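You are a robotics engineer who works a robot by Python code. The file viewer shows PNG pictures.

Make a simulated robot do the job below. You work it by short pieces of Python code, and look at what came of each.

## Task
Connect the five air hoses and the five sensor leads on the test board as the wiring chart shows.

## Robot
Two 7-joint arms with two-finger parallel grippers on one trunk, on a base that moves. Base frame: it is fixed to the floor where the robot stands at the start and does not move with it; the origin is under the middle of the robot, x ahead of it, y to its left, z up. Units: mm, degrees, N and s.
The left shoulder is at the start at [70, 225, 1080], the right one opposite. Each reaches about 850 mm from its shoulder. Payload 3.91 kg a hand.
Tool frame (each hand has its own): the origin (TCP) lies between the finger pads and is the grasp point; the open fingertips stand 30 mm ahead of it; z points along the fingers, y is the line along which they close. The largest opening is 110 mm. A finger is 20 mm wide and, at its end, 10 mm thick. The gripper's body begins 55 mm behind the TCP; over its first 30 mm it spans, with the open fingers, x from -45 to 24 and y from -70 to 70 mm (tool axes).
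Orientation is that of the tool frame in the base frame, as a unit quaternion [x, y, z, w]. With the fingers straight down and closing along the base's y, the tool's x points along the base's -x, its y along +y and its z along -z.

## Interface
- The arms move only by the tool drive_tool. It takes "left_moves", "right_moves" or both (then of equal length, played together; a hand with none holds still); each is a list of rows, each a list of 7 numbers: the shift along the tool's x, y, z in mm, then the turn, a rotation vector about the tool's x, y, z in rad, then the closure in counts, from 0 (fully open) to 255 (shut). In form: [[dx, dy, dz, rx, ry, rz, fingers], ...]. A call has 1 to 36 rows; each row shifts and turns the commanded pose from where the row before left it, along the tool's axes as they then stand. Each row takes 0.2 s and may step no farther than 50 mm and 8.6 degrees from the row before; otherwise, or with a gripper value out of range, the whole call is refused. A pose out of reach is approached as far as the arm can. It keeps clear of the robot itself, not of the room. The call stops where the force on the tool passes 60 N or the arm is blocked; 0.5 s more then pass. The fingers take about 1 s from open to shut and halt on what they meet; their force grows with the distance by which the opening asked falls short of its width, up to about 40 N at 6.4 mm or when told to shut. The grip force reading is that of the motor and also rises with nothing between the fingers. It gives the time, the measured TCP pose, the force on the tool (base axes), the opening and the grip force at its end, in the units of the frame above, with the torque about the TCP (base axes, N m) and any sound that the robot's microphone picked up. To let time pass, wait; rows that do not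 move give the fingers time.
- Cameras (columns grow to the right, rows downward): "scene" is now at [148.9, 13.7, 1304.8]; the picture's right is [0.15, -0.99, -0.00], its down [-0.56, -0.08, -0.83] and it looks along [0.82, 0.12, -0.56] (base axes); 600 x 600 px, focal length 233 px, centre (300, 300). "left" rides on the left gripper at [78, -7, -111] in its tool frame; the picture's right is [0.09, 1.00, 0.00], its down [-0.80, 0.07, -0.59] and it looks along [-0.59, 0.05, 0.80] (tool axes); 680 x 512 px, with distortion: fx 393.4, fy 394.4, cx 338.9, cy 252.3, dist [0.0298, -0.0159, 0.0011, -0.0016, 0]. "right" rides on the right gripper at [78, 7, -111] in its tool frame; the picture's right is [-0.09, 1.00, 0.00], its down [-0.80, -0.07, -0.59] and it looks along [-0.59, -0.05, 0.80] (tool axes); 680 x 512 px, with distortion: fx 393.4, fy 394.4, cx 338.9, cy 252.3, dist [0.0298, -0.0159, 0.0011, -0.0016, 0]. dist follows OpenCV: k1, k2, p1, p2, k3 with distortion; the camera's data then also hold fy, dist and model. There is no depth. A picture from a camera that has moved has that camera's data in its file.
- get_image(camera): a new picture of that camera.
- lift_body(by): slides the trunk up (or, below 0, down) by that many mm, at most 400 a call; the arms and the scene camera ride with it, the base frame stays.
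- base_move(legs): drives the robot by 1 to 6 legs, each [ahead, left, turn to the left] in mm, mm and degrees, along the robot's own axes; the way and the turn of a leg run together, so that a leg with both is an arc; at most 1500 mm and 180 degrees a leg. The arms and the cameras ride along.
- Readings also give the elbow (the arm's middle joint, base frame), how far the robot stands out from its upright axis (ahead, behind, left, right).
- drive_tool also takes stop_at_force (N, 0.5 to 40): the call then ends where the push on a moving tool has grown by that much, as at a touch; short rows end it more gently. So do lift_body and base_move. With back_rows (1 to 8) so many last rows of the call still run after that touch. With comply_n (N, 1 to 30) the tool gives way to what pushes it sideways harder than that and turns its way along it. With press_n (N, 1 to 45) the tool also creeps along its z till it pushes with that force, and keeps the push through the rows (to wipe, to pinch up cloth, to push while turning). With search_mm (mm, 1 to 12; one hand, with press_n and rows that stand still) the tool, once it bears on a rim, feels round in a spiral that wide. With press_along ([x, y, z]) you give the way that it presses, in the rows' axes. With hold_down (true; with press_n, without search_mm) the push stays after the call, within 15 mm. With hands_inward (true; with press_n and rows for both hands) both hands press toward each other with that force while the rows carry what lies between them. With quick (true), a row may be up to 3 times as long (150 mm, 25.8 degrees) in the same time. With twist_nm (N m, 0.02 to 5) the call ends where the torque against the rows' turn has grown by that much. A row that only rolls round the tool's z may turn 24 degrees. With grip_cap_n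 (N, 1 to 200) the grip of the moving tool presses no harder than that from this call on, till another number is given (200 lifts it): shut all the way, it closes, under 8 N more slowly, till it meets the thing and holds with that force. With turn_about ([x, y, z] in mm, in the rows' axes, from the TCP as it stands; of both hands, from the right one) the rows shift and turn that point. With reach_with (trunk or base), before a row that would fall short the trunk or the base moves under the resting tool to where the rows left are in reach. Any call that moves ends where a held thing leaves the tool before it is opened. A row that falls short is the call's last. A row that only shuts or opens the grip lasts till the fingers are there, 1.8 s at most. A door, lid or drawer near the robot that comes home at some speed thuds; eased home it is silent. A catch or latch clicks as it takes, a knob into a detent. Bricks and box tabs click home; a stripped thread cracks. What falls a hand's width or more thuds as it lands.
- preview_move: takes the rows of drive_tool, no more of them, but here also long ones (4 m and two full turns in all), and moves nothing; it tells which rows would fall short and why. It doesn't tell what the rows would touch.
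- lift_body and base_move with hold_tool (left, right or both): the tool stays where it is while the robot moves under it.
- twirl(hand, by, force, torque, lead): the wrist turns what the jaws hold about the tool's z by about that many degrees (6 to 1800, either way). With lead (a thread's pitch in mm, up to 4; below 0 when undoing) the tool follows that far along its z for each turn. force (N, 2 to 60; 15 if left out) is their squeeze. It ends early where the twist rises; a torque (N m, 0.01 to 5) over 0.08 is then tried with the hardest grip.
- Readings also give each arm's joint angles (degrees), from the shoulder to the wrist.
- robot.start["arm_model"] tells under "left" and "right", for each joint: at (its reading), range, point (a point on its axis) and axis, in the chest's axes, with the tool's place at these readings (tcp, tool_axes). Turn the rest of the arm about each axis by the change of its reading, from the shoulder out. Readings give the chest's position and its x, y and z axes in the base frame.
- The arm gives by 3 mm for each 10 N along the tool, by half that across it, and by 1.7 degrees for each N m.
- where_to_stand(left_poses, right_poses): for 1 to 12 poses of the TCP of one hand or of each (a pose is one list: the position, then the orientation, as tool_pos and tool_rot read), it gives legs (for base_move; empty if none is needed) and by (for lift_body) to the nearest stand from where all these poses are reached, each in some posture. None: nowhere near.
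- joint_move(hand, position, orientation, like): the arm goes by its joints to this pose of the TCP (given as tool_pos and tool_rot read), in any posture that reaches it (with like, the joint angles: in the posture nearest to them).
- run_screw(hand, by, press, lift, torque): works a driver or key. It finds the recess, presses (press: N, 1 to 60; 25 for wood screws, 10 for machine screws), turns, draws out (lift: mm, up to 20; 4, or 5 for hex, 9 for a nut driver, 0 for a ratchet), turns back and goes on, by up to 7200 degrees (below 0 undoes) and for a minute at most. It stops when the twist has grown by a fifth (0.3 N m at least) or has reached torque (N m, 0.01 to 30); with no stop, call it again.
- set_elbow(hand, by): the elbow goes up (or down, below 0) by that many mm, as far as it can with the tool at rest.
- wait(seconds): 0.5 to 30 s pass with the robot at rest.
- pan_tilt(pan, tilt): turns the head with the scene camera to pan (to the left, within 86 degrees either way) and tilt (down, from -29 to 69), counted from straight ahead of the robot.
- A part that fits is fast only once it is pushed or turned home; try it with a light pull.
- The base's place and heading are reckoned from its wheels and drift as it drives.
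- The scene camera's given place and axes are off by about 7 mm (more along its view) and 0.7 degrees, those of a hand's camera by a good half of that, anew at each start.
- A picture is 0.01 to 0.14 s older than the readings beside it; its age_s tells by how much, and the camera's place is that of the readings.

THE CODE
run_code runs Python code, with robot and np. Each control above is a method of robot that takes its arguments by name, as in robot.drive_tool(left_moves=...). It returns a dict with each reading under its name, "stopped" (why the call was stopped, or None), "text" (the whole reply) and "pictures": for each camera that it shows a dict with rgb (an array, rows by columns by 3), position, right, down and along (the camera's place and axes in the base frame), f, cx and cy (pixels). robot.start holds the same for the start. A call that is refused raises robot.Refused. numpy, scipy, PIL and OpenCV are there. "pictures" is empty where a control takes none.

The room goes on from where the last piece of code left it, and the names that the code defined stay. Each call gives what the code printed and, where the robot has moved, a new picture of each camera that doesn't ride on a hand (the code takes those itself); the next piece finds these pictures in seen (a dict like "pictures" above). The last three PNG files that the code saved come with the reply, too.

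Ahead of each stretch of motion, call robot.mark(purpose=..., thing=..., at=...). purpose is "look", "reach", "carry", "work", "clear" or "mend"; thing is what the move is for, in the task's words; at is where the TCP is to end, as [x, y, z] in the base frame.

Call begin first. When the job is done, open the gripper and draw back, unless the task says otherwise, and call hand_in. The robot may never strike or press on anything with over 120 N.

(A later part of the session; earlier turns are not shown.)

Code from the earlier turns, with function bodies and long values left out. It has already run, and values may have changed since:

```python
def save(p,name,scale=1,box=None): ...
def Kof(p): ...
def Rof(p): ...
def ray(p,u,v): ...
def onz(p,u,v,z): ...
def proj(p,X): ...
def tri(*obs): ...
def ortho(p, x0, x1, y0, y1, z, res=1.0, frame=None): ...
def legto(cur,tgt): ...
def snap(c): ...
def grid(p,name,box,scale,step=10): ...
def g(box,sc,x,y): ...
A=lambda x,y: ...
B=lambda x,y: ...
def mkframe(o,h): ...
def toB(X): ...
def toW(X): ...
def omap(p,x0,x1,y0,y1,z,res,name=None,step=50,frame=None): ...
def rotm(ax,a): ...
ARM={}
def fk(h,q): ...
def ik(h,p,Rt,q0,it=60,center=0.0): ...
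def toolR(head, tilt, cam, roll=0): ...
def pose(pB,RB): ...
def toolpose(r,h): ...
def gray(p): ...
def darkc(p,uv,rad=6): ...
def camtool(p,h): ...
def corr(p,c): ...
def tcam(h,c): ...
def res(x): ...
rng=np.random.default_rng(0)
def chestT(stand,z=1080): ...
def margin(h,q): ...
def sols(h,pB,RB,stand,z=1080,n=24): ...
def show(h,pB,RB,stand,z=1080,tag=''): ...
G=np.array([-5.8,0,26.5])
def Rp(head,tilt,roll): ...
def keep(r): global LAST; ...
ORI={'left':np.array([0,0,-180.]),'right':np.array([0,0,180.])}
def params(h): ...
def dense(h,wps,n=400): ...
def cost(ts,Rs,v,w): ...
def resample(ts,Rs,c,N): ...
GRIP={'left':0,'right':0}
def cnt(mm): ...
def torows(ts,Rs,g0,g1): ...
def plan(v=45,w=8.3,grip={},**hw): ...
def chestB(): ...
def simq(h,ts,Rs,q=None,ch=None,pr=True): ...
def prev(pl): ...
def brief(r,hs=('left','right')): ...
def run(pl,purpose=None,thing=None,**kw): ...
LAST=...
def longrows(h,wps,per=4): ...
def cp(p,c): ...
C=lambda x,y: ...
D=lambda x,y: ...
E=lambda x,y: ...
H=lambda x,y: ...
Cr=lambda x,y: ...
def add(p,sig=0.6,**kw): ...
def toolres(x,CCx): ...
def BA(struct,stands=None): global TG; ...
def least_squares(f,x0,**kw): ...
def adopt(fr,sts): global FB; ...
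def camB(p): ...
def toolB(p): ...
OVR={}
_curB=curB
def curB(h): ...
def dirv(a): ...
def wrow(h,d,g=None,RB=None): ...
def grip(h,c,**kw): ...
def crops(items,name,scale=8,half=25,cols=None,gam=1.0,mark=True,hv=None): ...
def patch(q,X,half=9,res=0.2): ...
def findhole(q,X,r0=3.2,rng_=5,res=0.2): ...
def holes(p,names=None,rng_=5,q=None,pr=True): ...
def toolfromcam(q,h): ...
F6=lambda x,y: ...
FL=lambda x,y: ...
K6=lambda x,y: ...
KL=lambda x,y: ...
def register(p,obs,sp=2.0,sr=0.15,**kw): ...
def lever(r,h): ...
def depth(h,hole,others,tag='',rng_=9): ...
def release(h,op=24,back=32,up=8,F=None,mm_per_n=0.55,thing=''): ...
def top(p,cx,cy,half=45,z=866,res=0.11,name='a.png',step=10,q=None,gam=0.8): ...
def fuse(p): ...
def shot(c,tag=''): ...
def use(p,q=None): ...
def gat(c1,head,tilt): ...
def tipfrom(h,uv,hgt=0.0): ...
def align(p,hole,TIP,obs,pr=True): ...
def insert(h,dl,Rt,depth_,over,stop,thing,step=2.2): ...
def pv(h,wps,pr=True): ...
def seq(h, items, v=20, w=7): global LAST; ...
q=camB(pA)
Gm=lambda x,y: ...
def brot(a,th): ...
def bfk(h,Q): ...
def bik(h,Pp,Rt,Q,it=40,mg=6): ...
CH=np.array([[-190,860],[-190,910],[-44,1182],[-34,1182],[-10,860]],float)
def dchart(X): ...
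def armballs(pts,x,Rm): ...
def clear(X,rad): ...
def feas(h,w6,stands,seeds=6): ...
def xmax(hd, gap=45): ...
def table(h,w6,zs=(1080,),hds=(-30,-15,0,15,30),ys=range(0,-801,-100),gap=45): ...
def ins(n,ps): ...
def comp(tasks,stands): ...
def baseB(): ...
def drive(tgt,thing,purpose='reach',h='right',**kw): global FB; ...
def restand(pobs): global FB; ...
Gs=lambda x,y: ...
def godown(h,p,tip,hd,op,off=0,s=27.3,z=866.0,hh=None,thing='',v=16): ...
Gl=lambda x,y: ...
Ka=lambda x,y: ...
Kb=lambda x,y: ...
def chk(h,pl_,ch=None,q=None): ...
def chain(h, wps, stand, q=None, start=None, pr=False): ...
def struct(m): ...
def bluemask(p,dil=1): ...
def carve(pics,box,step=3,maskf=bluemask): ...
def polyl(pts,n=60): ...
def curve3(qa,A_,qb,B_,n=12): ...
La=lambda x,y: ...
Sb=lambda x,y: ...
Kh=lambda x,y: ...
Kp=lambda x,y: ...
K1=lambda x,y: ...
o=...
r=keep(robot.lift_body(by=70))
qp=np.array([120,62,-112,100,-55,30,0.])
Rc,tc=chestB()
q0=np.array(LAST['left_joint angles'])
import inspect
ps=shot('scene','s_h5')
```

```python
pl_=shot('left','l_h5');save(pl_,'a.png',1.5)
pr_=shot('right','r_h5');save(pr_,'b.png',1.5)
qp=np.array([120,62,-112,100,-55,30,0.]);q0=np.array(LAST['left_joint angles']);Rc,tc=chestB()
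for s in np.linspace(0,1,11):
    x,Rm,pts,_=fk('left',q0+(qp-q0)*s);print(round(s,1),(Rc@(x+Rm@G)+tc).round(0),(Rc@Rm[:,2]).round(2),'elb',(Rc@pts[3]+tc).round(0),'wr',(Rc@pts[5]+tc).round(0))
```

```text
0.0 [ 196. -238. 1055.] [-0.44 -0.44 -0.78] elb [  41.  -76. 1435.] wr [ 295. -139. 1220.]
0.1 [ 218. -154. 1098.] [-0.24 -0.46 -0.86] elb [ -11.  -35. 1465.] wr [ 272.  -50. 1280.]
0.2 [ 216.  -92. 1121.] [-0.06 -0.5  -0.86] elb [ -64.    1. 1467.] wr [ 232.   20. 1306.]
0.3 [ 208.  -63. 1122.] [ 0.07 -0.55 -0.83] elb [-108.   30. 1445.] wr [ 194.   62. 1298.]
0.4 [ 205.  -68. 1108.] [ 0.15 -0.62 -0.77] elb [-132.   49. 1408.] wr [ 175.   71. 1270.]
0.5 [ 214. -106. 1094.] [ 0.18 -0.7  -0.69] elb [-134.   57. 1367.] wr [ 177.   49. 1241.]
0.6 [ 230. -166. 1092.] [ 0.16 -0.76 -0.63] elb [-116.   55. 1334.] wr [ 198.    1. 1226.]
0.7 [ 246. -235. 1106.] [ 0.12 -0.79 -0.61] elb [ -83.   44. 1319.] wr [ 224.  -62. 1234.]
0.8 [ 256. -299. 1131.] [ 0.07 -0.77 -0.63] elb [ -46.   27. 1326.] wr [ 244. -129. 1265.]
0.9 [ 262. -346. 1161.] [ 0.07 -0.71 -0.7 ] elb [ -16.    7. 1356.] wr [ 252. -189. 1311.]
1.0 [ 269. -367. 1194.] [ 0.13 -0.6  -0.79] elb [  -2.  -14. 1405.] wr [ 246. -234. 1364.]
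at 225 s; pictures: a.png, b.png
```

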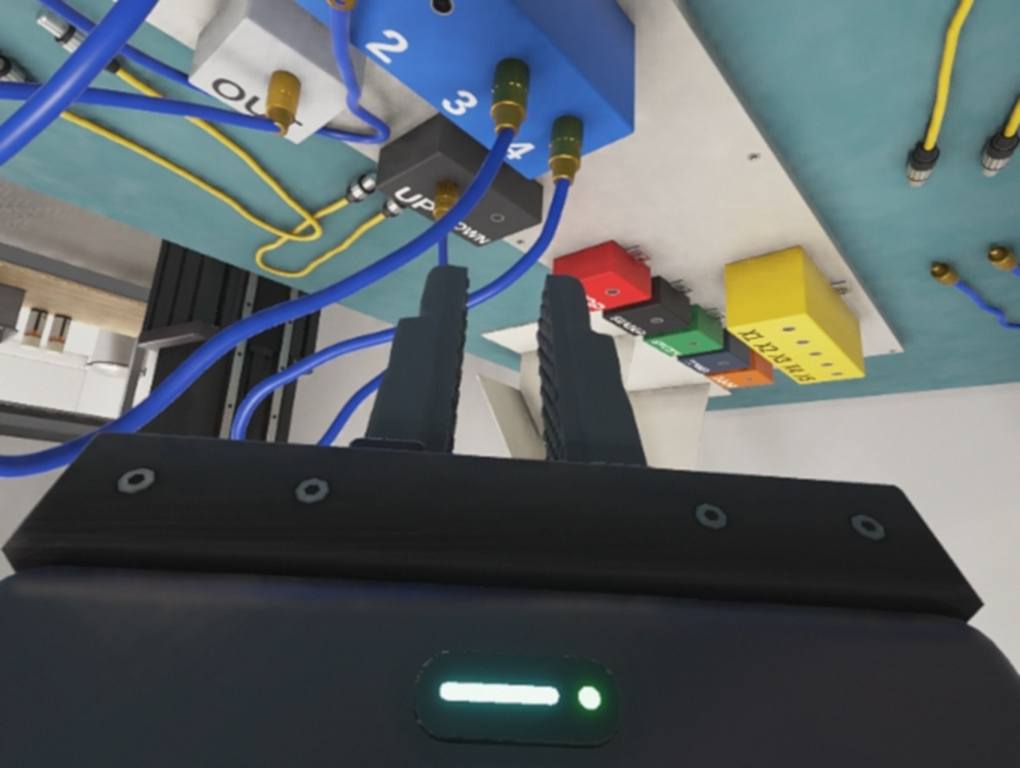

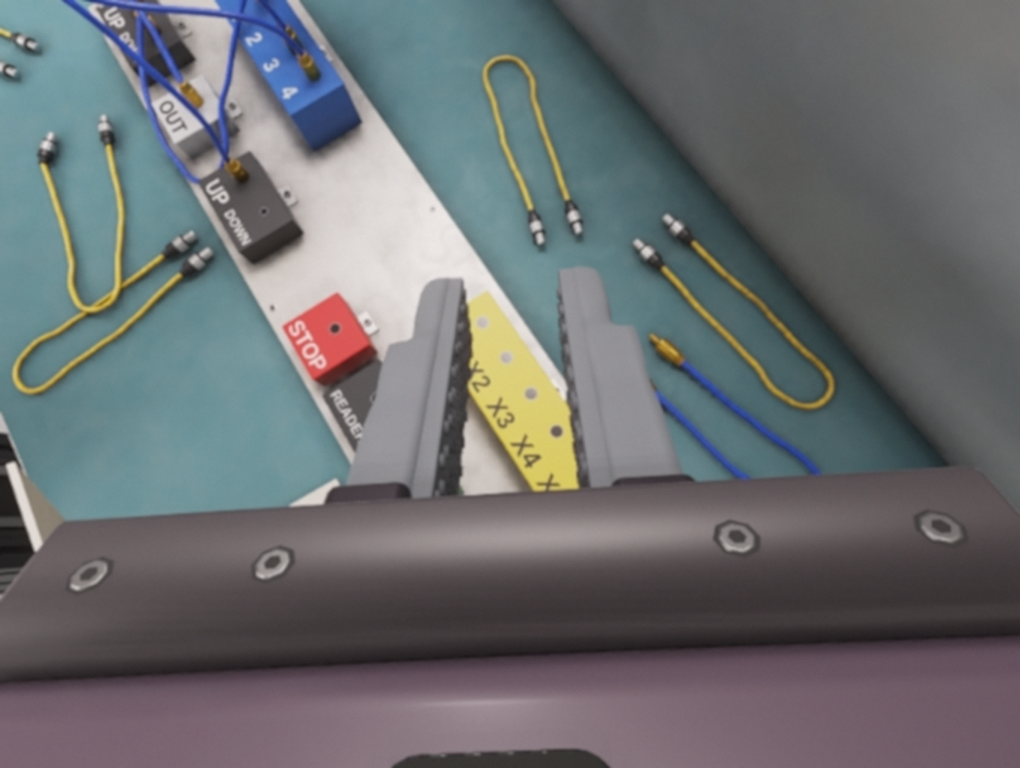

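```python
x,Rm,pts,_=fk('left',qp);Rc,tc=chestB();P=pose(Rc@x+tc,Rc@Rm)
robot.mark(purpose='clear',thing='air hose LEFT UP to 3',at=P[:3])
r=keep(robot.joint_move(hand='left',position=P[:3],orientation=P[3:],like=list(map(float,qp))))
ORI['left']=np.array([-78,38,-130.]);brief(r);ORI['left']=params('left')[3:]
ps=shot('scene','s_h5b');save(ps,'a.png',1.5)
```

```text
t 231.3 stopped None
  left G [ 268.7 -366.9 1194.2  -78.2   38.  -106.8] F [-0.3 -0.1 -0.1] w 19.7 gf 0.1 q [ 118   63 -108  100  -57   29   -1] elb [  -3.  -10. 1396.]
  right G [ 145.8 -739.2 1268.6   60.4   50.3    0.4] F [0.2 1.  0.1] w 22.5 gf 0.1 q [ 118   74  -97  107  -59   40 -109] elb [-254. -970. 1375.]
at 231 s; pictures: scene, a.png
```

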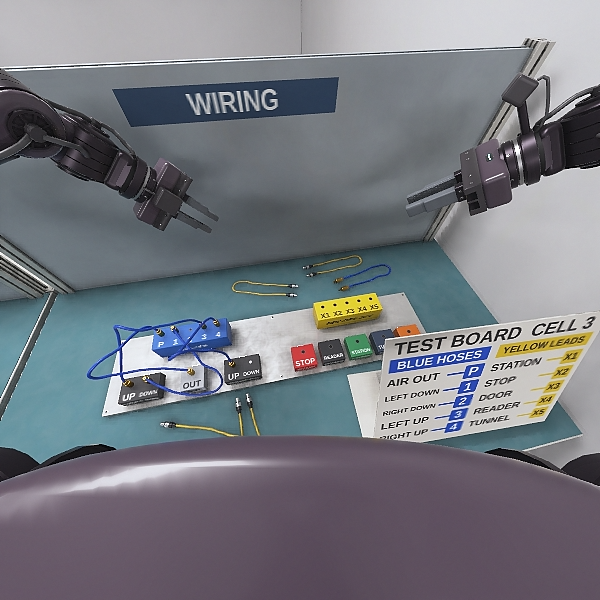

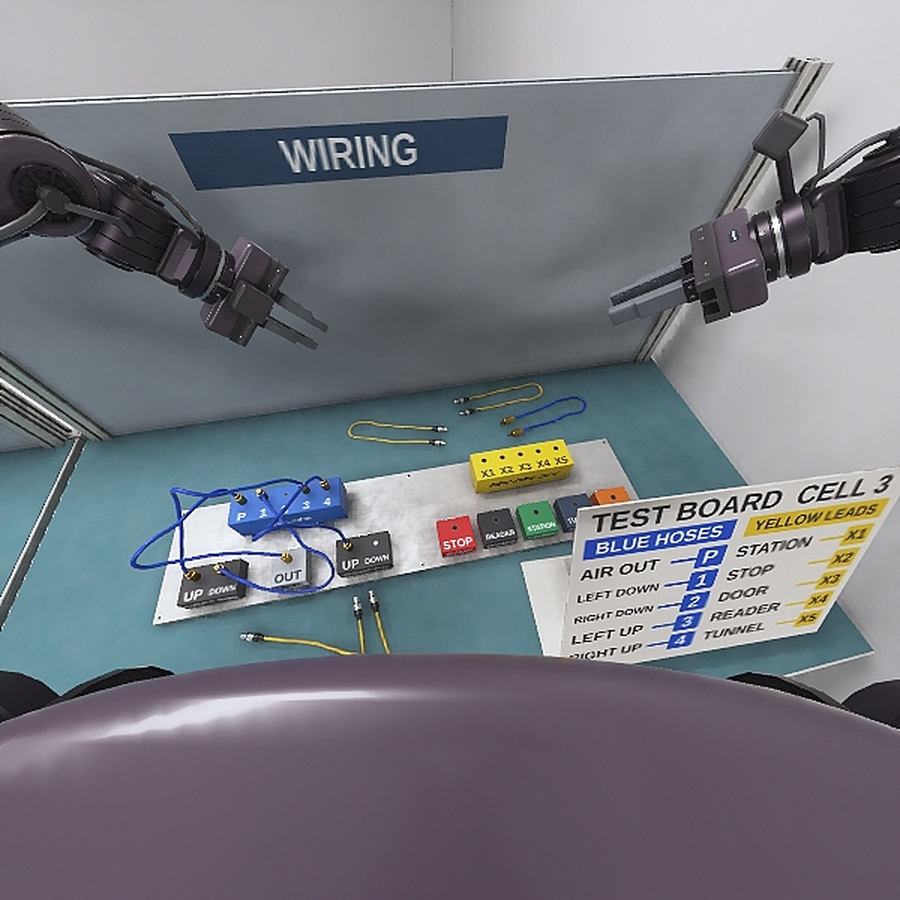

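```python
print(CH)
def gr(tip,hd,tilt=50): return [*(np.array([tip[0],tip[1],866])-27.3*dirv(hd)),hd,tilt,0]
tasks=[('h5 i','right',gr((261,-705),102)),('RD100','right',ins('RD',100)),('V2 152','right',ins('V2',152)),('V2 -150','left',ins('V2',-150)),('V2 -165','left',ins('V2',-165)),
('L4','left',gr((272,-557),-106)),('L5','right',gr((347,-609),98)),
('X5 90','right',ins('X5',90)),('X5 -90','left',ins('X5',-90)),('X4 -90','left',ins('X4',-90)),('X3 -90','left',ins('X3',-90)),('X1 -90','left',ins('X1',-90)),
('TUN 100','right',ins('TUNNEL',100)),('TUN -100','left',ins('TUNNEL',-100)),('DOOR 105','right',ins('DOOR',105)),('READ -90','left',ins('READER',-90)),('STOP -90','left',ins('STOP',-90)),('STAT -65','left',ins('STATION',-65)),('STAT -115','left',ins('STATION',-115))]
stands=[(-305,y,hd,z) for z in (1332,) for y in (-420,-480,-540,-600) for hd in (-12,0,10,20)]
comp(tasks,stands)
```

```text
[[-190.  860.]
 [-190.  910.]
 [ -44. 1182.]
 [ -34. 1182.]
 [ -10.  860.]]
                  -420  -420  -420  -420  -480  -480  -480  -480  -540  -540  -540  -540  -600  -600  -600  -600
                   -12     0    10    20   -12     0    10    20   -12     0    10    20   -12     0    10    20
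                  1332  1332  1332  1332  1332  1332  1332  1332  1332  1332  1332  1332  1332  1332  1332  1332
r h5 i               .     .    14    29     .    -9    29    29     .    11    29    29     .    23    29    29
r RD100             37    55    70    71     8    58    78    71    43    67    80    89   -32    65    56    88
r V2 152             .     .     .   103     .     .     .    83     .     .     .     .     .     .     .     .
l V2 -150          109     .     .     .   103     .     .     .     .     .     .     .     .     .     .     .
l V2 -165           95     .     .     .     .     .     .     .     .     .     .     .     .     .     .     .
l L4                29     .     .     .    29     .     .     .    29    29     .     .    29    29     .     .
r L5                 .     .     .     .     .     .     .    20     .     .     .    20     .     .     .    20
r X5 90             52    60    55    63    55    55    57    64    46    60    62    89    67    73    68    64
l X5 -90           117     .     .     .   117     .     .     .   117   117     .     .   117   117   117     .
l X4 -90           117     .     .     .   117   117     .     .   117   117   117     .   117   117   117     .
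l X3 -90           117   117     .     .   117   117     .     .   117   117   117     .   117   117   117   117
l X1 -90           122   122   122     .   122   122   122     .   122   122   122   122   122   122   122   122
r TUN 100            2     5    12    12     6     6    12    12     5     2     3    12     5    12    12    12
l TUN -100          12     .     .     .    12    12     .     .    12    12    12     .    12    12    12    12
r DOOR 105          13    18    18    18    11    15    14    18    12    14    10    18    15    16    12    18
l READ -90          56    56    56    56    56    56    56    56    56    56    56    56    56    56    56    56
l STOP -90          92    92    92    92    92    92    92    92    92    92    92    92    92    92    92    92
l STAT -65         -21   -21   -21     .   -21   -21   -21   -21   -21   -21   -21   -21   -21   -21   -21   -21
l STAT -115         33    33     .     .    33    33     .     .    33    33    33     .    33    33    33    33
at 231 s; pictures: none, as the robot has not moved
```

```python
tasks=[('h5 i','right',gr((261,-705),102)),('h5 j','right',gr((301,-697),102)),('RD100','right',ins('RD',100)),('V2 152','right',ins('V2',152)),('V2 160','right',ins('V2',160)),('V2 170','right',ins('V2',170)),
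('j 130','right',gr((215,-280),130)),('j 150','right',gr((215,-280),150)),('j b 150','right',gr((100,-420),150)),('L5','right',gr((347,-609),98))]
stands=[(x,y,hd,z) for z in (1332,1290,1230) for y in (-400,-460) for x,hd in ((-302,20),(-310,26),(-322,32))]
comp(tasks,stands)
print(LAST['text'])
```

```text
-400  -400  -400  -460  -460  -460  -400  -400  -400  -460  -460  -460  -400  -400  -400  -460  -460  -460
                    20    26    32    20    26    32    20    26    32    20    26    32    20    26    32    20    26    32
                  1332  1332  1332  1332  1332  1332  1290  1290  1290  1290  1290  1290  1230  1230  1230  1230  1230  1230
r h5 i              29    29    29    29    29    29    28    29    26    29    29    29     .   -16     0    -4     8     7
r h5 j               .     .     .    29    29    29     8    11     8    25    29    28   -18   -14   -14    -8    -7    -7
r RD100             65    71    64    85    84    84    60    52    48    61    55    54     .     .     .     3   -55     .
r V2 152           106   106   106    89    97   100    81    81    87    61    67    64    41    38    47    16    23    22
r V2 160            98    98    98     .    94    98    82    83    88    57    66    67    43    43    50    17    22    23
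r V2 170             .    92    92     .     .     .     .    85    92     .     .    67    49    50    56     .     .    26
r j 130             29    29    29    29    29    29    29    29    29    29    29    29     2     7    14    -7    -3    -1
r j 150              .    25    25     .     .     .    27    25    25     .    21    25    16    25    25   -21   -12    -2
r j b 150           29    29    29    29    29    29    10    22    28    29    29    29     .     .     .     8     7     5
r L5                 .     .     .    20    20    20    13    19    18    20    20    20   -14   -10   -11    -6    -6    -8
clock: 231.3
left_tool_pos: [1088.2, 262.9, 1214.1]
left_tool_rot: [0.719, 0.614, 0.131, 0.298]
left_ft_force: [-0.1, -0.3, -0.1]
left_wrist_torque: [0.02, 0.0, -0.01]
left_width: 19.7
left_gripper_force: 0.1
left_joint angles: [117.5, 63.1, -107.9, 100.4, -57.3, 29.4, -0.8]
left_elbow: [653.1, 252.4, 1396.5]
right_tool_pos: [1328.5, -89.4, 1290.0]
right_tool_rot: [0.503, 0.753, 0.234, -0.355]
right_ft_force: [-0.7, 0.8, 0.1]
right_wrist_torque: [0.0, -0.01, 0.0]
right_width: 22.5
right_gripper_force: 0.1
right_joint angles: [117.5, 73.9, -96.7, 106.6, -58.9, 39.9, -108.8]
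right_elbow: [1261.8, -531.9, 1375.4]
trunk travel left (down, up): [-828.0, 112.0]
robot x, y, heading: [811.7, -253.5, 40.5]
stands out: [597.0, 265.0, 556.0, 576.0]
chest position: [812.9, -250.4, 1332.1]
chest axes: [[0.7599, 0.6501, -0.0036], [-0.6501, 0.7599, 0.0002], [0.0029, 0.0022, 1.0]]
head pan, tilt: [0.0, 56.0]
at 231 s; pictures: none, as the robot has not moved
```

```python
gi=gr((261,-705),102);print(np.round(gi,1))
for st in [(-310,-450,26,1332),(-310,-470,26,1332),(-306,-460,23,1332)]:
    pre=[gi[0],gi[1],915,102,50,0]
    lg=chain('right',[[250,-650,1090,102,50,0],pre,gi],st)
    lg=chain('right',[[250,-650,1090,102,50,0],pre,gi,[265,-700,930,102,50,20],[265,-520,1000,115,45,110],[250,-330,1000,145,40,175],[195,-240,990,160,40,180],ins('V2',160)],st)
    print('   ',lg[-1][0].round(0),lg[-1][2][3].round(0))
```

```text
[ 266.7 -731.7  866.   102.    50.     0. ]
(-310, -450, 26, 1332) clear 87 err 53 at [ 270. -748.  887.] qmin [ -62.   74. -106.   68.  -78.   40. -164.] qmax [ 117.  106.   11.  107.   12.   71. -109.]
(-310, -450, 26, 1332) clear 35 err 148 at [ 192. -236.  964.] qmin [ -64.   74. -107.   72.  -78.   32. -167.] qmax [117. 142.  39. 107.  41.  74.  38.]
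    [-64. 142.  36. 102. -15.  32.  37.] [ 128. -681. 1425.]
(-310, -470, 26, 1332) clear 61 err 0 at  qmin [  66.   70. -141.   53.  -74.   40. -170.] qmax [ 120.   90.  -96.  107.  -10.   71. -109.]
(-310, -470, 26, 1332) clear 35 err 0 at  qmin [  75.   -7. -140.   26.  -76.   40. -171.] qmax [117.  90. -96. 107. -18.  81.   7.]
    [  82.   -7. -137.   26.  -52.   76.    7.] [  89. -471. 1280.]
(-306, -460, 23, 1332) clear 58 err 0 at  qmin [  68.   66. -143.   51.  -73.   40. -168.] qmax [ 117.   86.  -96.  107.  -12.   72. -109.]
(-306, -460, 23, 1332) clear 35 err 0 at  qmin [  76.  -10. -143.   25.  -75.   40. -168.] qmax [117.  86. -96. 107. -17.  82.   9.]
    [  82.  -10. -139.   25.  -50.   77.    9.] [  84. -470. 1279.]
at 231 s; pictures: none, as the robot has not moved
```

```python
r=drive([-308,-450,26],'air hose RIGHT DOWN to 2')
ORI['left']=ORI['left']+[38,0,0];ORI['right']=np.array([98,50,0.])
print(params('left'),params('right'))
ps=shot('scene','S1');pr_=shot('right','S1');pl_=shot('left','S1')
save(ps,'a.png',1.5);save(pr_,'b.png',1.5);save(pl_,'c.png',1.5)
o1=holes(pr_,rng_=12);o2=holes(pl_,rng_=12);o3=holes(ps,rng_=12)
```

```text
from [-307.37 -443.84  -11.97] leg [-1.4 -6.1 38. ]
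t 233.7 stopped None
  left G [ 104.5  -37.1 1193.9  -40.5   37.6 -106.4] F [-0.8 -0.4 -0.3] w 19.7 gf 0.1 q [ 118   63 -108  100  -58   29   -1] elb [-328.   82. 1397.]
  right G [ 233.4 -407.4 1267.7   98.    50.2    0.3] F [0.2 0.  0.3] w 22.5 gf 0.1 q [ 118   74  -97  107  -59   40 -109] elb [  55. -835. 1375.]
base [-308.69 -446.24   25.63]
[ 104.48  -37.14 1193.92  -40.55   37.65 -106.44] [ 233.41 -407.39 1267.67   97.99   50.16    0.28]
LU [6.3 0.8] 0.14 0.44 | LD [ 1.1 -5.4] 0.16 0.42 | AO [11.6  1. ] 0.13 0.31 | RU [-0.1 -3.7] 0.18 0.37 | RD [ 0.5 -0.8] 0.32 0.72 | P [-2.8 10.8] 0.22 0.51 | V1 [-1.7  8.8] 0.24 0.39 | V2 [-0.  -0.7] 0.34 0.66 | V3 [-6.3 11.7] 0.25 0.44 | V4 [ 1.8 -2.7] 0.26 0.47 | 
LU [ 4.9 -0.1] 0.29 0.33 | LD [ -0.5 -10.8] 0.28 0.48 | AO [-6.2  9.4] 0.19 0.35 | RU [2.1 4.1] 0.11 0.28 | RD [-0.5 11.1] 0.11 0.39 | P [0.6 3. ] 0.24 0.30 | V1 [ 3.1 -9.9] 0.18 0.37 | V2 [ 0.7 -0.9] 0.43 0.73 | V3 [  7.2 -10.4] 0.19 0.30 | V4 [10.8 -9.3] 0.22 0.41 | X1 [0.3 1.1] 0.25 0.57 | X2 [0.7 1.2] 0.22 0.56 | X3 [0.3 1.5] 0.18 0.55 | X4 [0.1 1.9] 0.17 0.55 | X5 [2.8 3.4] 0.15 0.21 | STOP [-7.3 -3.4] 0.02 0.35 | READER [ 10.5 -11.2] 0.03 0.40 | 
LU [ 6.6 10.1] 0.44 0.41 | LD [-3.8  2.8] 0.77 0.55 | AO [10.8 10.6] 0.74 0.50 | RU [ 5.8 -2.6] 0.60 0.42 | RD [0.1 6.5] 0.15 0.26 | P [10.2  6.6] 0.54 0.47 | V1 [1.8 6.3] 0.66 0.49 | V2 [-0.2  0.4] 0.38 0.65 | V3 [10.3 -6.7] 0.33 0.50 | V4 [8. 5.] 0.56 0.43 | X1 [-2.1 -0. ] 1.31 0.64 | X2 [-2.2  0. ] 1.23 0.64 | X3 [-2.4 -0.3] 1.04 0.64 | X4 [-2.4 -0.4] 1.11 0.64 | X5 [-2.5 -0.3] 1.15 0.65 | STOP [-1.8  0.2] 0.78 0.66 | READER [-2.7 -0.1] 0.32 0.60 | STATION [-2.7 -0.1] 0.39 0.65 | TUNNEL [-2.6 -0.3] 0.25 0.61 | DOOR [-1.6 -0.4] 0.69 0.45 |
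at 234 s; pictures: scene, a.png, b.png, c.png
```

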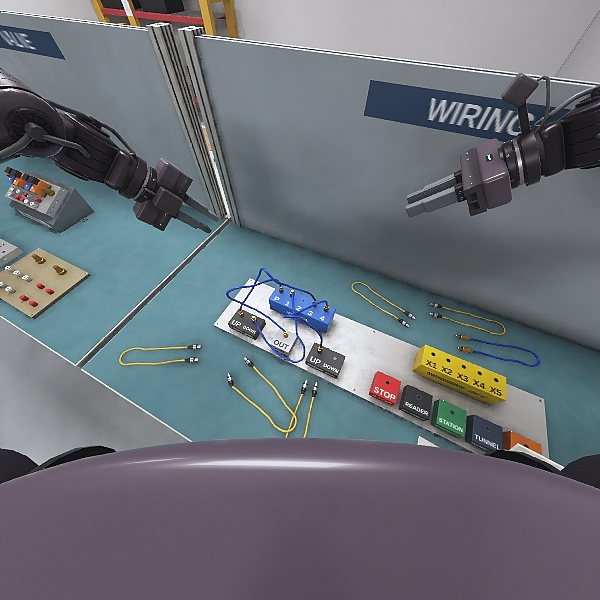

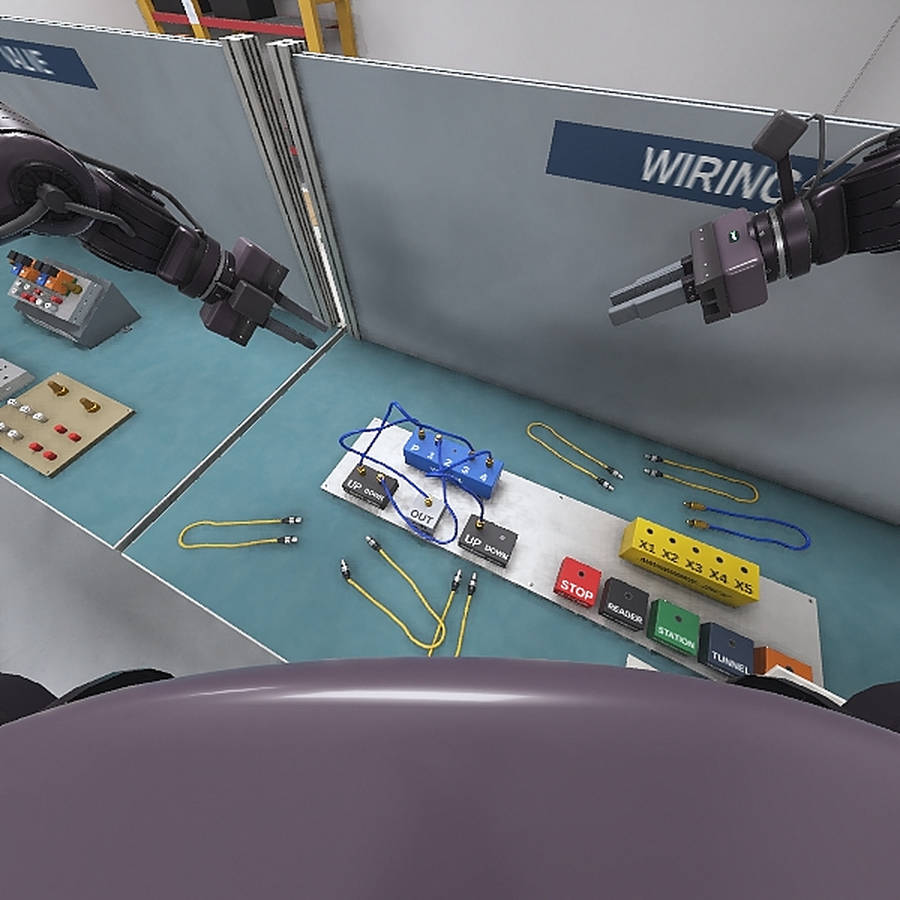

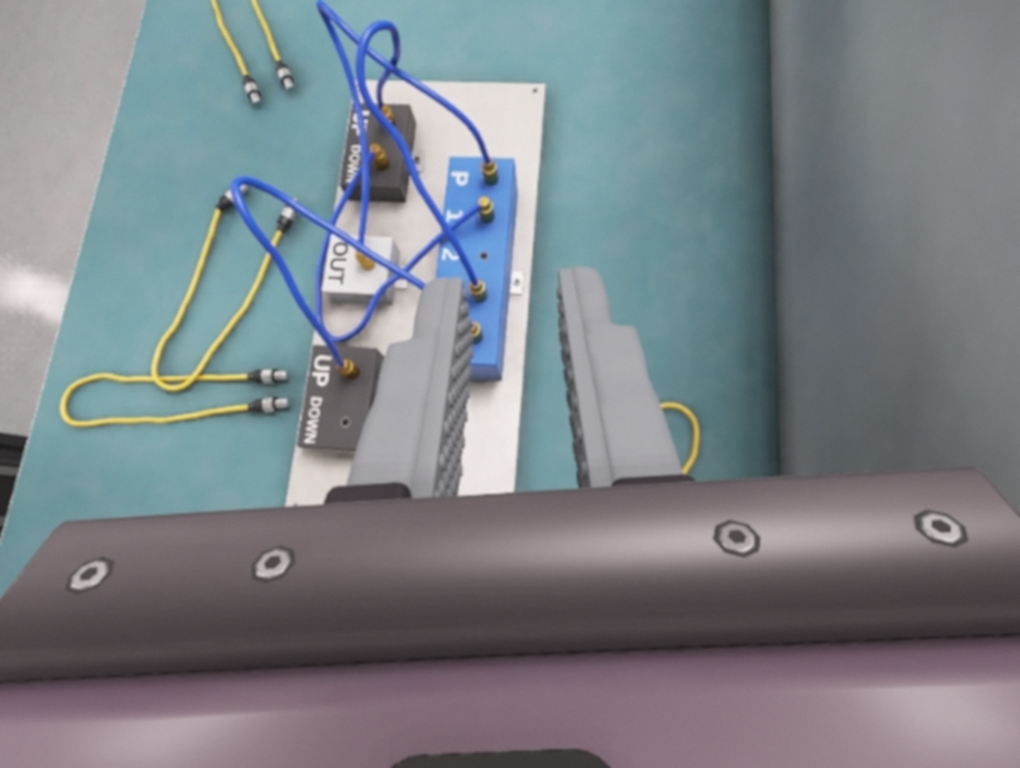

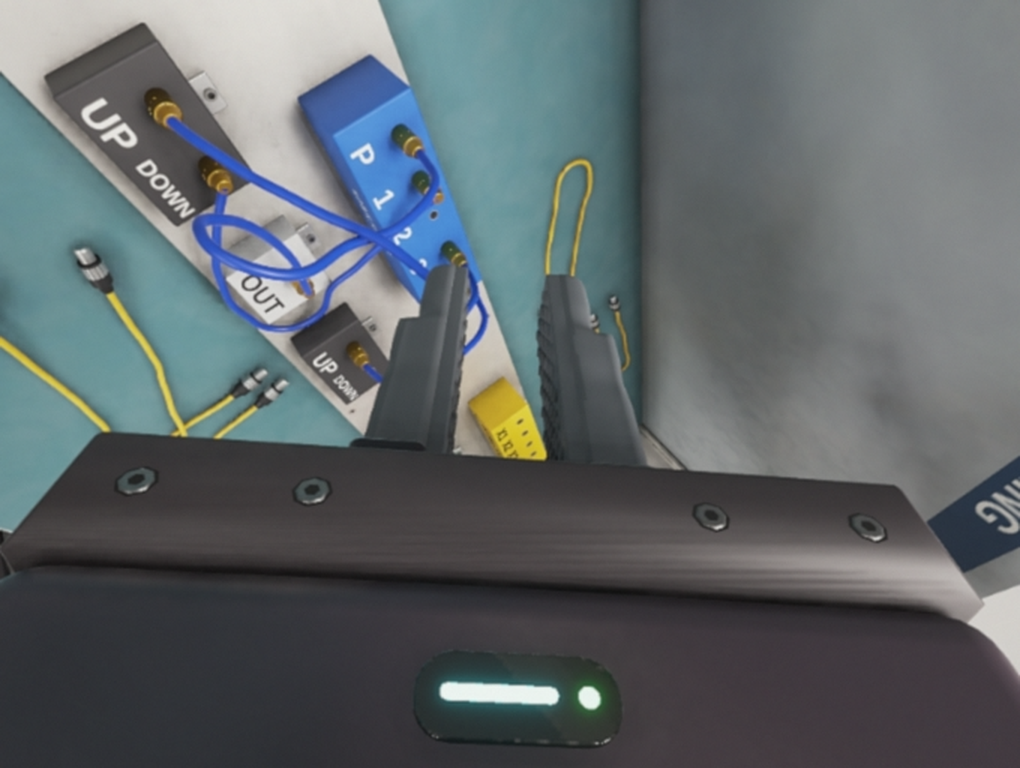

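```python
FREE=['RD','V2','X1','X2','X3','X4','X5','STOP','READER','STATION','TUNNEL','DOOR']
sel=lambda o,ks:{k:v for k,v in o.items() if k in ks}
restand([(pr_,sel(o1,['RD','V2'])),(pl_,sel(o2,['V2','X1','X2','X3','X4'])),(ps,sel(o3,['V2','X1','X2','X3','X4','X5','STOP','READER','STATION','TUNNEL']))])
top(ps,300,-700,half=150,res=0.35,step=20)
gi=gr((261,-705),102);pre=[gi[0],gi[1],915,102,50,0]
lg=pv('right',[[255,-650,1080,102,50,0],pre,gi])
```

```text
stand shift [ 0.5  -0.97 -0.04] cost 2.0 [ 0.   0.1 -0.1  0.   0.  -0.  -0.2  0.1 -0.3  0.1 -0.   0.   1.1  0.1  1.2 -0.  -0.   0.1]
base [-308.85 -445.5    25.67]
right hand would fall short: row 23, 25 (row 23: joint 3, 7 at its end (1 is at the shoulder); short by 9.0 mm and 0.0 degrees; another posture of the arm reaches the last pose; with reach_with the robot looks for a place from which the rows are in reach)
  right 0 [ 117.   73.  -97.  106.  -59.   40. -109.] e0 elb [  61. -832. 1377.] wr [ 256. -567. 1411.]
  right 5 [ 115.   81.  -97.  105.  -65.   43. -122.] e0 elb [  35. -858. 1357.] wr [ 264. -629. 1379.]
  right 10 [ 110.   87.  -98.  100.  -71.   45. -138.] e0 elb [  13. -875. 1341.] wr [ 273. -694. 1337.]
  right 15 [ 103.   90.  -99.   93.  -76.   47. -155.] e0 elb [   1. -882. 1333.] wr [ 282. -753. 1287.]
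  right 20 [  95.   90. -100.   83.  -76.   50. -169.] e0 elb [   3. -881. 1329.] wr [ 288. -805. 1229.]
  right 25 [ -27.  101.   -6.   78.  -43.   65. -160.] e0 elb [  19. -868. 1371.] wr [ 294. -850. 1165.]
  right 30 [ -62.  104.    8.   68.   -8.   71. -143.] e0 elb [  47. -850. 1349.] wr [ 299. -884. 1095.]
  right 35 [ -62.  105.   -3.   74.    9.   57. -134.] e45 elb [  47. -850. 1349.] wr [ 261. -876. 1061.]
  right 36 [ -62.  105.   -3.   74.    9.   56. -134.] e50 elb [  47. -850. 1349.] wr [ 257. -874. 1058.]
at 234 s; pictures: scene, a.png
```

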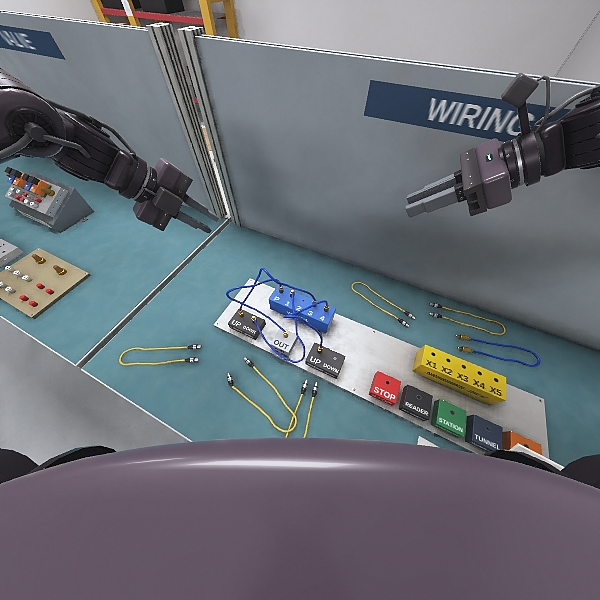

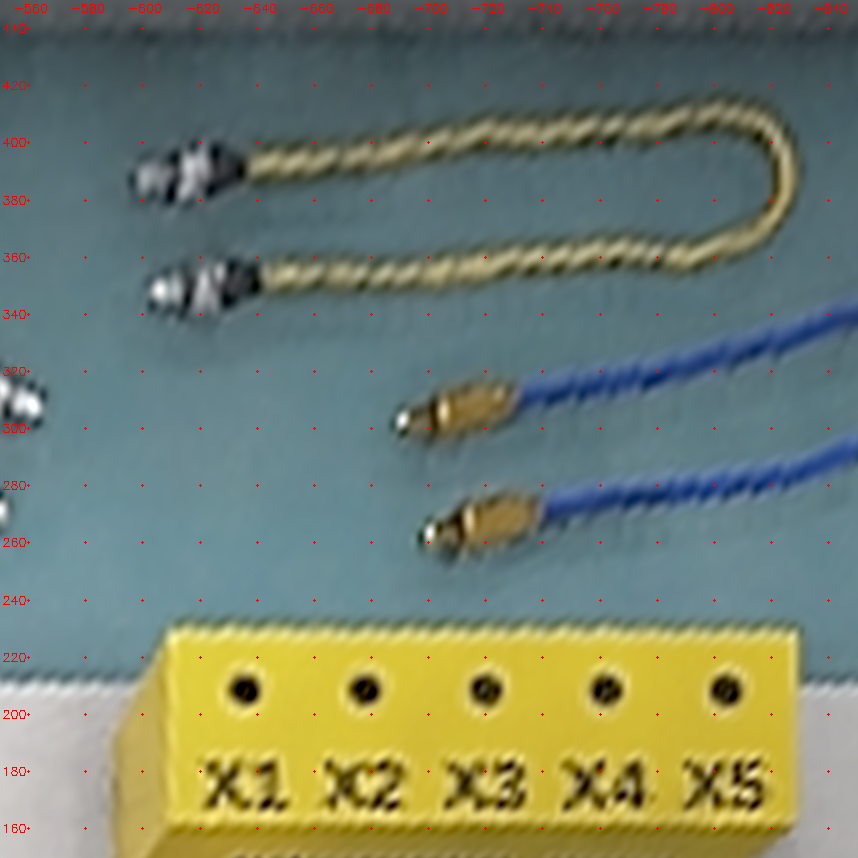

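```python
print(ARM['right']['rng'])
def family(h,w6,ch=None,n=300,mg=3,pr=True):
    Rc,tc=ch or chestB();Rt=Rp(*w6[3:]);p=np.array(w6[:3])-Rt@G
    Q0=np.array([100,45,-100,80,-30,10,0.])+rng.uniform(-1,1,(n,7))*[60,60,60,35,60,70,170]
    Q,e,pts,x,Rm=bik(h,np.tile(Rc.T@(p-tc),(n,1)),np.tile(Rc.T@Rt,(n,1,1)),Q0,mg=mg)
    ok=e<1;Q=Q[ok];P=pts[ok]@Rc.T+tc
    X,rad=armballs(P,x[ok]@Rc.T+tc,Rc@Rm[ok]);c=clear(X,rad);keep_=[]
    for i in np.lexsort((Q[:,1],Q[:,2]>-50)):
        if not any(np.abs(Q[i]-Q[j]).max()<14 for j in keep_):
            keep_.append(i)
            if pr: print('  ',Q[i].round(0),'elb',P[i,3].round(0),'clear %.0f'%c[i])
    return Q[keep_]
gi=gr((262,-698),102)
for w in ([255,-640,1100,102,50,0],[gi[0],gi[1],915,102,50,0],gi):
    print(np.round(w));family('right',w)
```

```text
[[ -66.  170.]
 [ -23.  147.]
 [-147.  147.]
 [   2.  144.]
 [ -84.   84.]
 [-115.  115.]
 [-172.  172.]]
[ 255 -640 1100  102   50    0]
   [  48.   89.  -51.   84.  -79.   49. -168.] elb [   3. -881. 1328.] clear 86
   [ 141.   89. -144.   84.  -77.   50. -167.] elb [   2. -881. 1333.] clear 90
   [ 127.   89. -130.   84.  -77.   50. -167.] elb [   2. -881. 1332.] clear 89
   [  67.   89.  -69.   84.  -78.   49. -168.] elb [   3. -881. 1329.] clear 87
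   [ 113.   90. -116.   84.  -78.   50. -167.] elb [   3. -881. 1331.] clear 89
   [  82.   90.  -84.   84.  -78.   50. -168.] elb [   3. -881. 1330.] clear 87
   [  98.   90. -100.   84.  -78.   50. -168.] elb [   3. -881. 1331.] clear 88
   [  20.   88.  -21.   83.  -81.   48. -169.] elb [   4. -880. 1321.] clear 79
   [  34.   89.  -36.   84.  -79.   49. -168.] elb [   3. -881. 1326.] clear 84
   [ -63.   90.   60.   84.  -78.   50. -167.] elb [   3. -881. 1331.] clear 89
   [ -48.   91.   45.   84.  -77.   50. -167.] elb [   2. -881. 1332.] clear 89
   [  -0.   94.   -7.   86.  -71.   53. -164.] elb [   0. -882. 1349.] clear 105
   [   2.  101.  -17.   89.  -55.   59. -155.] elb [  -3. -879. 1385.] clear 112
   [  -3.  112.  -26.   94.  -25.   65. -137.] elb [  -4. -865. 1433.] clear 112
   [  -7.  117.  -30.   94.   -8.   66. -126.] elb [   1. -852. 1453.] clear 112
   [ -13.  121.  -32.   94.   10.   66. -115.] elb [  11. -836. 1469.] clear 112
   [-30. 130. -37.  90.  50.  61. -91.] elb [  50. -789. 1483.] clear 112
   [-42. 137. -40.  85.  73.  52. -77.] elb [  82. -750. 1477.] clear 112
[ 268. -725.  915.  102.   50.    0.]
   [ 60.  64. -95.  34. -81.  67. 153.] elb [  81. -801. 1255.] clear 51
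   [  63.   70. -100.   45.  -67.   67.  167.] elb [  67. -823. 1272.] clear 60
   [  77.   75. -123.   57.  -39.   70. -169.] elb [  56. -840. 1300.] clear 76
   [  90.   76. -144.   61.  -16.   71. -151.] elb [  55. -843. 1315.] clear 85
[ 268. -725.  866.  102.   50.    0.]
   [  52.   44. -122.    5.  -74.   99.  152.] elb [  94. -722. 1183.] clear 13
   [ 33.  48. -93.   5.  74.  99. -73.] elb [  48. -760. 1150.] clear -14
   [  55.   53. -108.   20.  -71.   81.  156.] elb [  93. -758. 1215.] clear 31
   [  38.   56. -112.   18.   72.   83.  -77.] elb [  53. -788. 1182.] clear 0
   [  47.   61. -127.   29.   65.   75.  -85.] elb [  62. -802. 1213.] clear 22
   [  56.   62. -102.   34.  -59.   73.  169.] elb [  80. -794. 1238.] clear 41
   [  57.   65. -135.   40.   50.   72.  -99.] elb [  68. -812. 1243.] clear 43
   [  65.   68. -137.   47.   32.   72. -115.] elb [  68. -820. 1264.] clear 55
   [  60.   68. -111.   47.  -35.   72. -169.] elb [  67. -820. 1261.] clear 53
   [  67.   69. -135.   51.   18.   72. -126.] elb [  66. -824. 1272.] clear 60
   [  64.   70. -119.   50.  -20.   72. -157.] elb [  64. -825. 1270.] clear 58
   [  68.   70. -131.   52.    4.   72. -138.] elb [  64. -826. 1275.] clear 61
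   [  33.   42.   99.    5.  -74. -111.  107.] elb [  47. -765. 1153.] clear -12
at 234 s; pictures: none, as the robot has not moved
```

```python
pre=[gi[0],gi[1],915,102,50,0]
def pvs(h,wps):
    rows,ts,Rs=longrows(h,wps);return robot.preview_move(**{h+'_moves':rows})['text']
for mid in ([262,-560,1030,100,50,0],[262,-600,1000,100,50,0],[262,-620,1080,100,38,0],[262,-640,1060,102,50,15],[262,-600,1040,102,44,10]):
    print(mid);lg=pv('right',[mid,pre,gi],pr=False);Q=np.array([l[0] for l in lg]);print('   ',Q.min(0).round(0),Q.max(0).round(0),Q[-1].round(0),'%.0f'%max(l[1] for l in lg))
```

```text
[262, -560, 1030, 100, 50, 0]
every row is in reach
    [  64.   70. -127.   50.  -59.   38. -170.] [ 117.   85.  -97.  106.  -19.   72. -109.] [  64.   70. -120.   50.  -19.   72. -156.] 0
[262, -600, 1000, 100, 50, 0]
every row is in reach
    [  64.   70. -126.   50.  -59.   38. -170.] [ 117.   86.  -97.  107.  -19.   72. -109.] [  64.   70. -119.   50.  -19.   72. -156.] 0
[262, -620, 1080, 100, 38, 0]
every row is in reach
    [  65.   70. -140.   51.  -76.   35. -171.] [ 117.   88.  -97.  106.  -14.   72. -109.] [  65.   70. -122.   51.  -14.   72. -152.] 0
[262, -640, 1060, 102, 50, 15]
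every row is in reach
    [  64.   70. -129.   51.  -71.   40. -171.] [ 117.   88.  -96.  106.  -18.   72. -109.] [  64.   70. -120.   51.  -18.   72. -155.] 0
[262, -600, 1040, 102, 44, 10]
every row is in reach
    [  64.   70. -129.   51.  -65.   39. -170.] [ 117.   85.  -97.  106.  -18.   72. -109.] [  64.   70. -120.   51.  -18.   72. -155.] 0
at 234 s; pictures: scene
```

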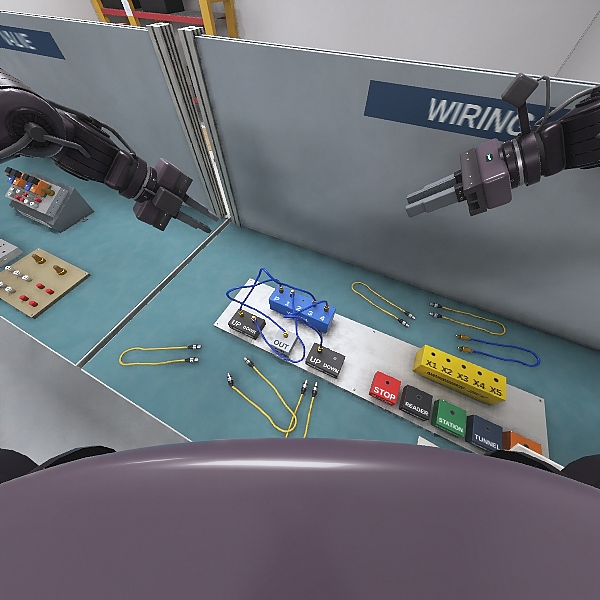

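```python
pl=plan(v=40,grip={'right':cnt(24)},right=[[262,-590,1030,101,47,8],pre]);prev(pl);lg=chk('right',pl['right'])
r=run(pl,'reach','air hose RIGHT DOWN to 2')
pa=shot('right','h5pre');save(pa,'b.png',1.5);top(pa,275,-710,half=50)
```

```text
14 rows; every row is in reach
right min clear 80 at row 14 of 15 ik err 0 margin 7 end q [  82.   76. -131.   59.  -31.   70. -162.] elb [  55. -842. 1306.]
t 237.7 stopped None right joints allow a turn about the tool's z of: [360.0, -20.0]
  right G [ 267.1 -723.1  916.6  102.1   50.1    0.1] F [-0.4  0.1 -0.8] w 23.6 gf 0.0 q [  84   77 -131   60  -35   70 -165] elb [  51. -844. 1305.]
at 238 s; pictures: scene, b.png, a.png
```

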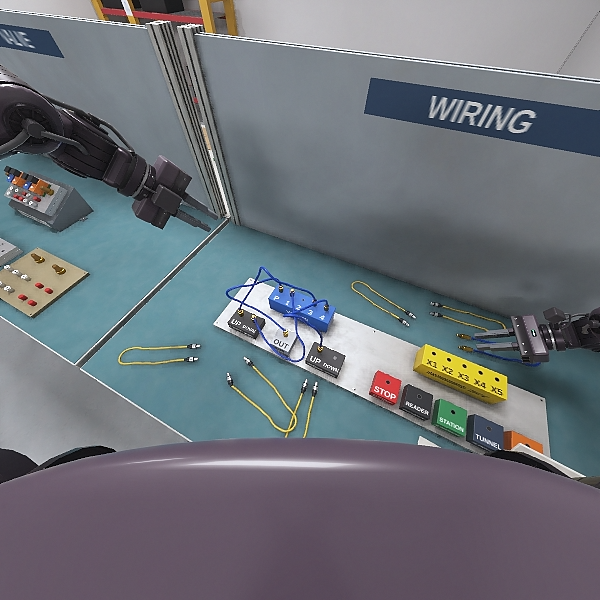

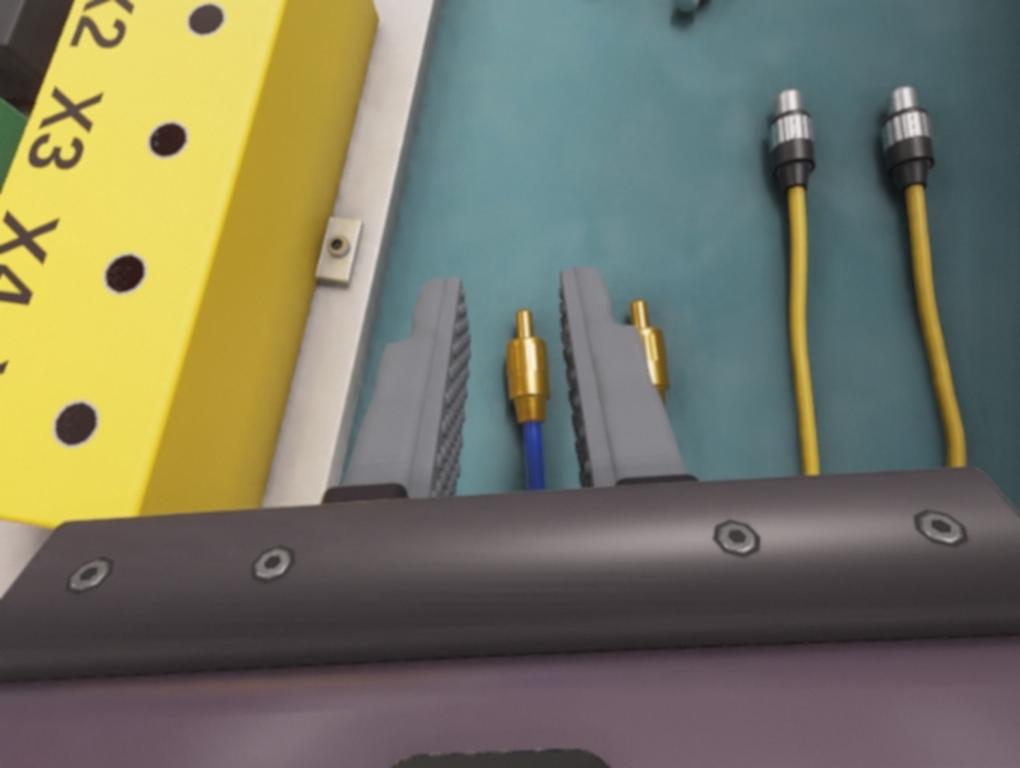

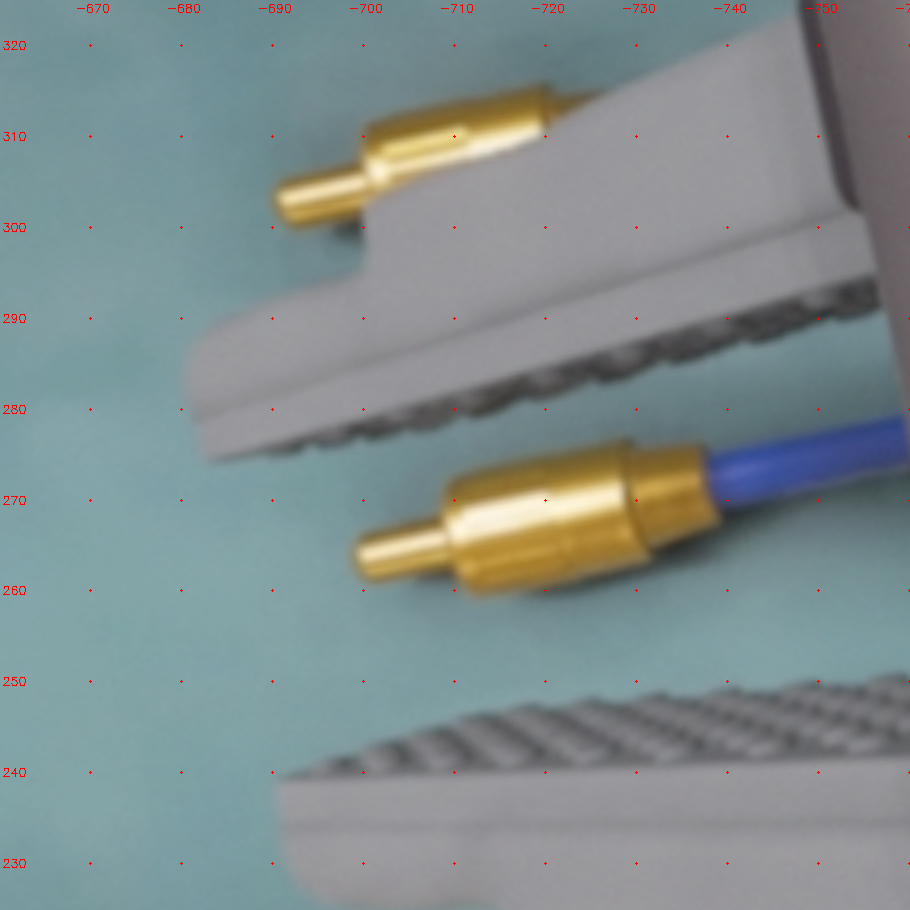

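```python
o=holes(pa,['X2','X3','X4','X5']);q=register(pa,o);print(toolfromcam(q,'right')[0]-toolfromcam(camB(pa),'right')[0])
pb=godown('right',pa,(263.3,-699.2),102,24,thing='air hose RIGHT DOWN to 2')
```

```text
X2 [-0.2 -1.1] 0.74 0.70 | X3 [-0.5 -0.9] 1.12 0.76 | X4 [-0.4 -0.7] 1.19 0.77 | X5 [-0.5 -0.6] 0.98 0.78 | 
reg shift [0.82 0.52 0.43] [-0.06 -0.01  0.03] res [-0.1 -0.1  0.2  0.1 -0.1  0.   0.  -0. ]
Traceback (most recent call last):
  File "code140", line 1, in <module>
    o=holes(pa,['X2','X3','X4','X5']);q=register(pa,o);print(toolfromcam(q,'right')[0]-toolfromcam(camB(pa),'right')[0])
                                                             ~~~~~~~~~~~^^^^^^^^^^^
  File "code28", line 36, in toolfromcam
    tc=tcam(h,CC[h]);Rt=Rof(q).T@Rof(tc);Rt=Rot.from_matrix(Rt).as_matrix();return q['position']-Rt@tc['position'],Rt
  File "code11", line 32, in tcam
    p=dict(P[h]);p['position']=NOM[h][0];p['right'],p['down'],p['along']=NOM[h][1];return corr(p,c)
           ~^^^
TypeError: list indices must be integers or slices, not str
at 238 s; pictures: none, as the robot has not moved
```

```python
P=robot.start['pictures'];print(list(P),[k for k in P['right'] if k!='rgb'])
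import dis
names=set()
for k,v in list(globals().items()):
    if inspect.isfunction(v) and v.__globals__ is globals():
        def walk(c):
            for i in dis.get_instructions(c):
                if i.opname=='LOAD_GLOBAL': names.add(i.argval)
            for cc in c.co_consts:
                if inspect.iscode(cc): walk(cc)
        walk(v.__code__)
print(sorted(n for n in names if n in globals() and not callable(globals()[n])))
print(toolfromcam(q,'right')[0]-toolfromcam(camB(pa),'right')[0], toolfromcam(camB(pa),'right')[0]-_curB('right')[0])
```

```text
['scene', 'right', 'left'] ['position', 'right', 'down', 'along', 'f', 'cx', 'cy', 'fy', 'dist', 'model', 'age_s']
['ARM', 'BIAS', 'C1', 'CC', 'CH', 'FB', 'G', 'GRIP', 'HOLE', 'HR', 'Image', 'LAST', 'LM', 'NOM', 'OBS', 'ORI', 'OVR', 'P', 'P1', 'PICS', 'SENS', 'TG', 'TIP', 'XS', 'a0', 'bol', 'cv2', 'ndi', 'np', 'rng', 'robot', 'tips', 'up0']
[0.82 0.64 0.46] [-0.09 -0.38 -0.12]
at 238 s; pictures: none, as the robot has not moved
```

```python
pb=godown('right',pa,(263.3,-699.2),102,24,thing='air hose RIGHT DOWN to 2')
```

```text
t 239.0 stopped None right joints allow a turn about the tool's z of: [330.0, -90.0]
  right G [ 269.7 -725.5  864.9  102.1   50.2    0.1] F [-1.   0.3  1.5] w 23.3 gf 0.1 q [  65   71 -120   51  -21   72 -158] elb [  61. -827. 1266.]
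at 239 s; pictures: scene, a.png
```

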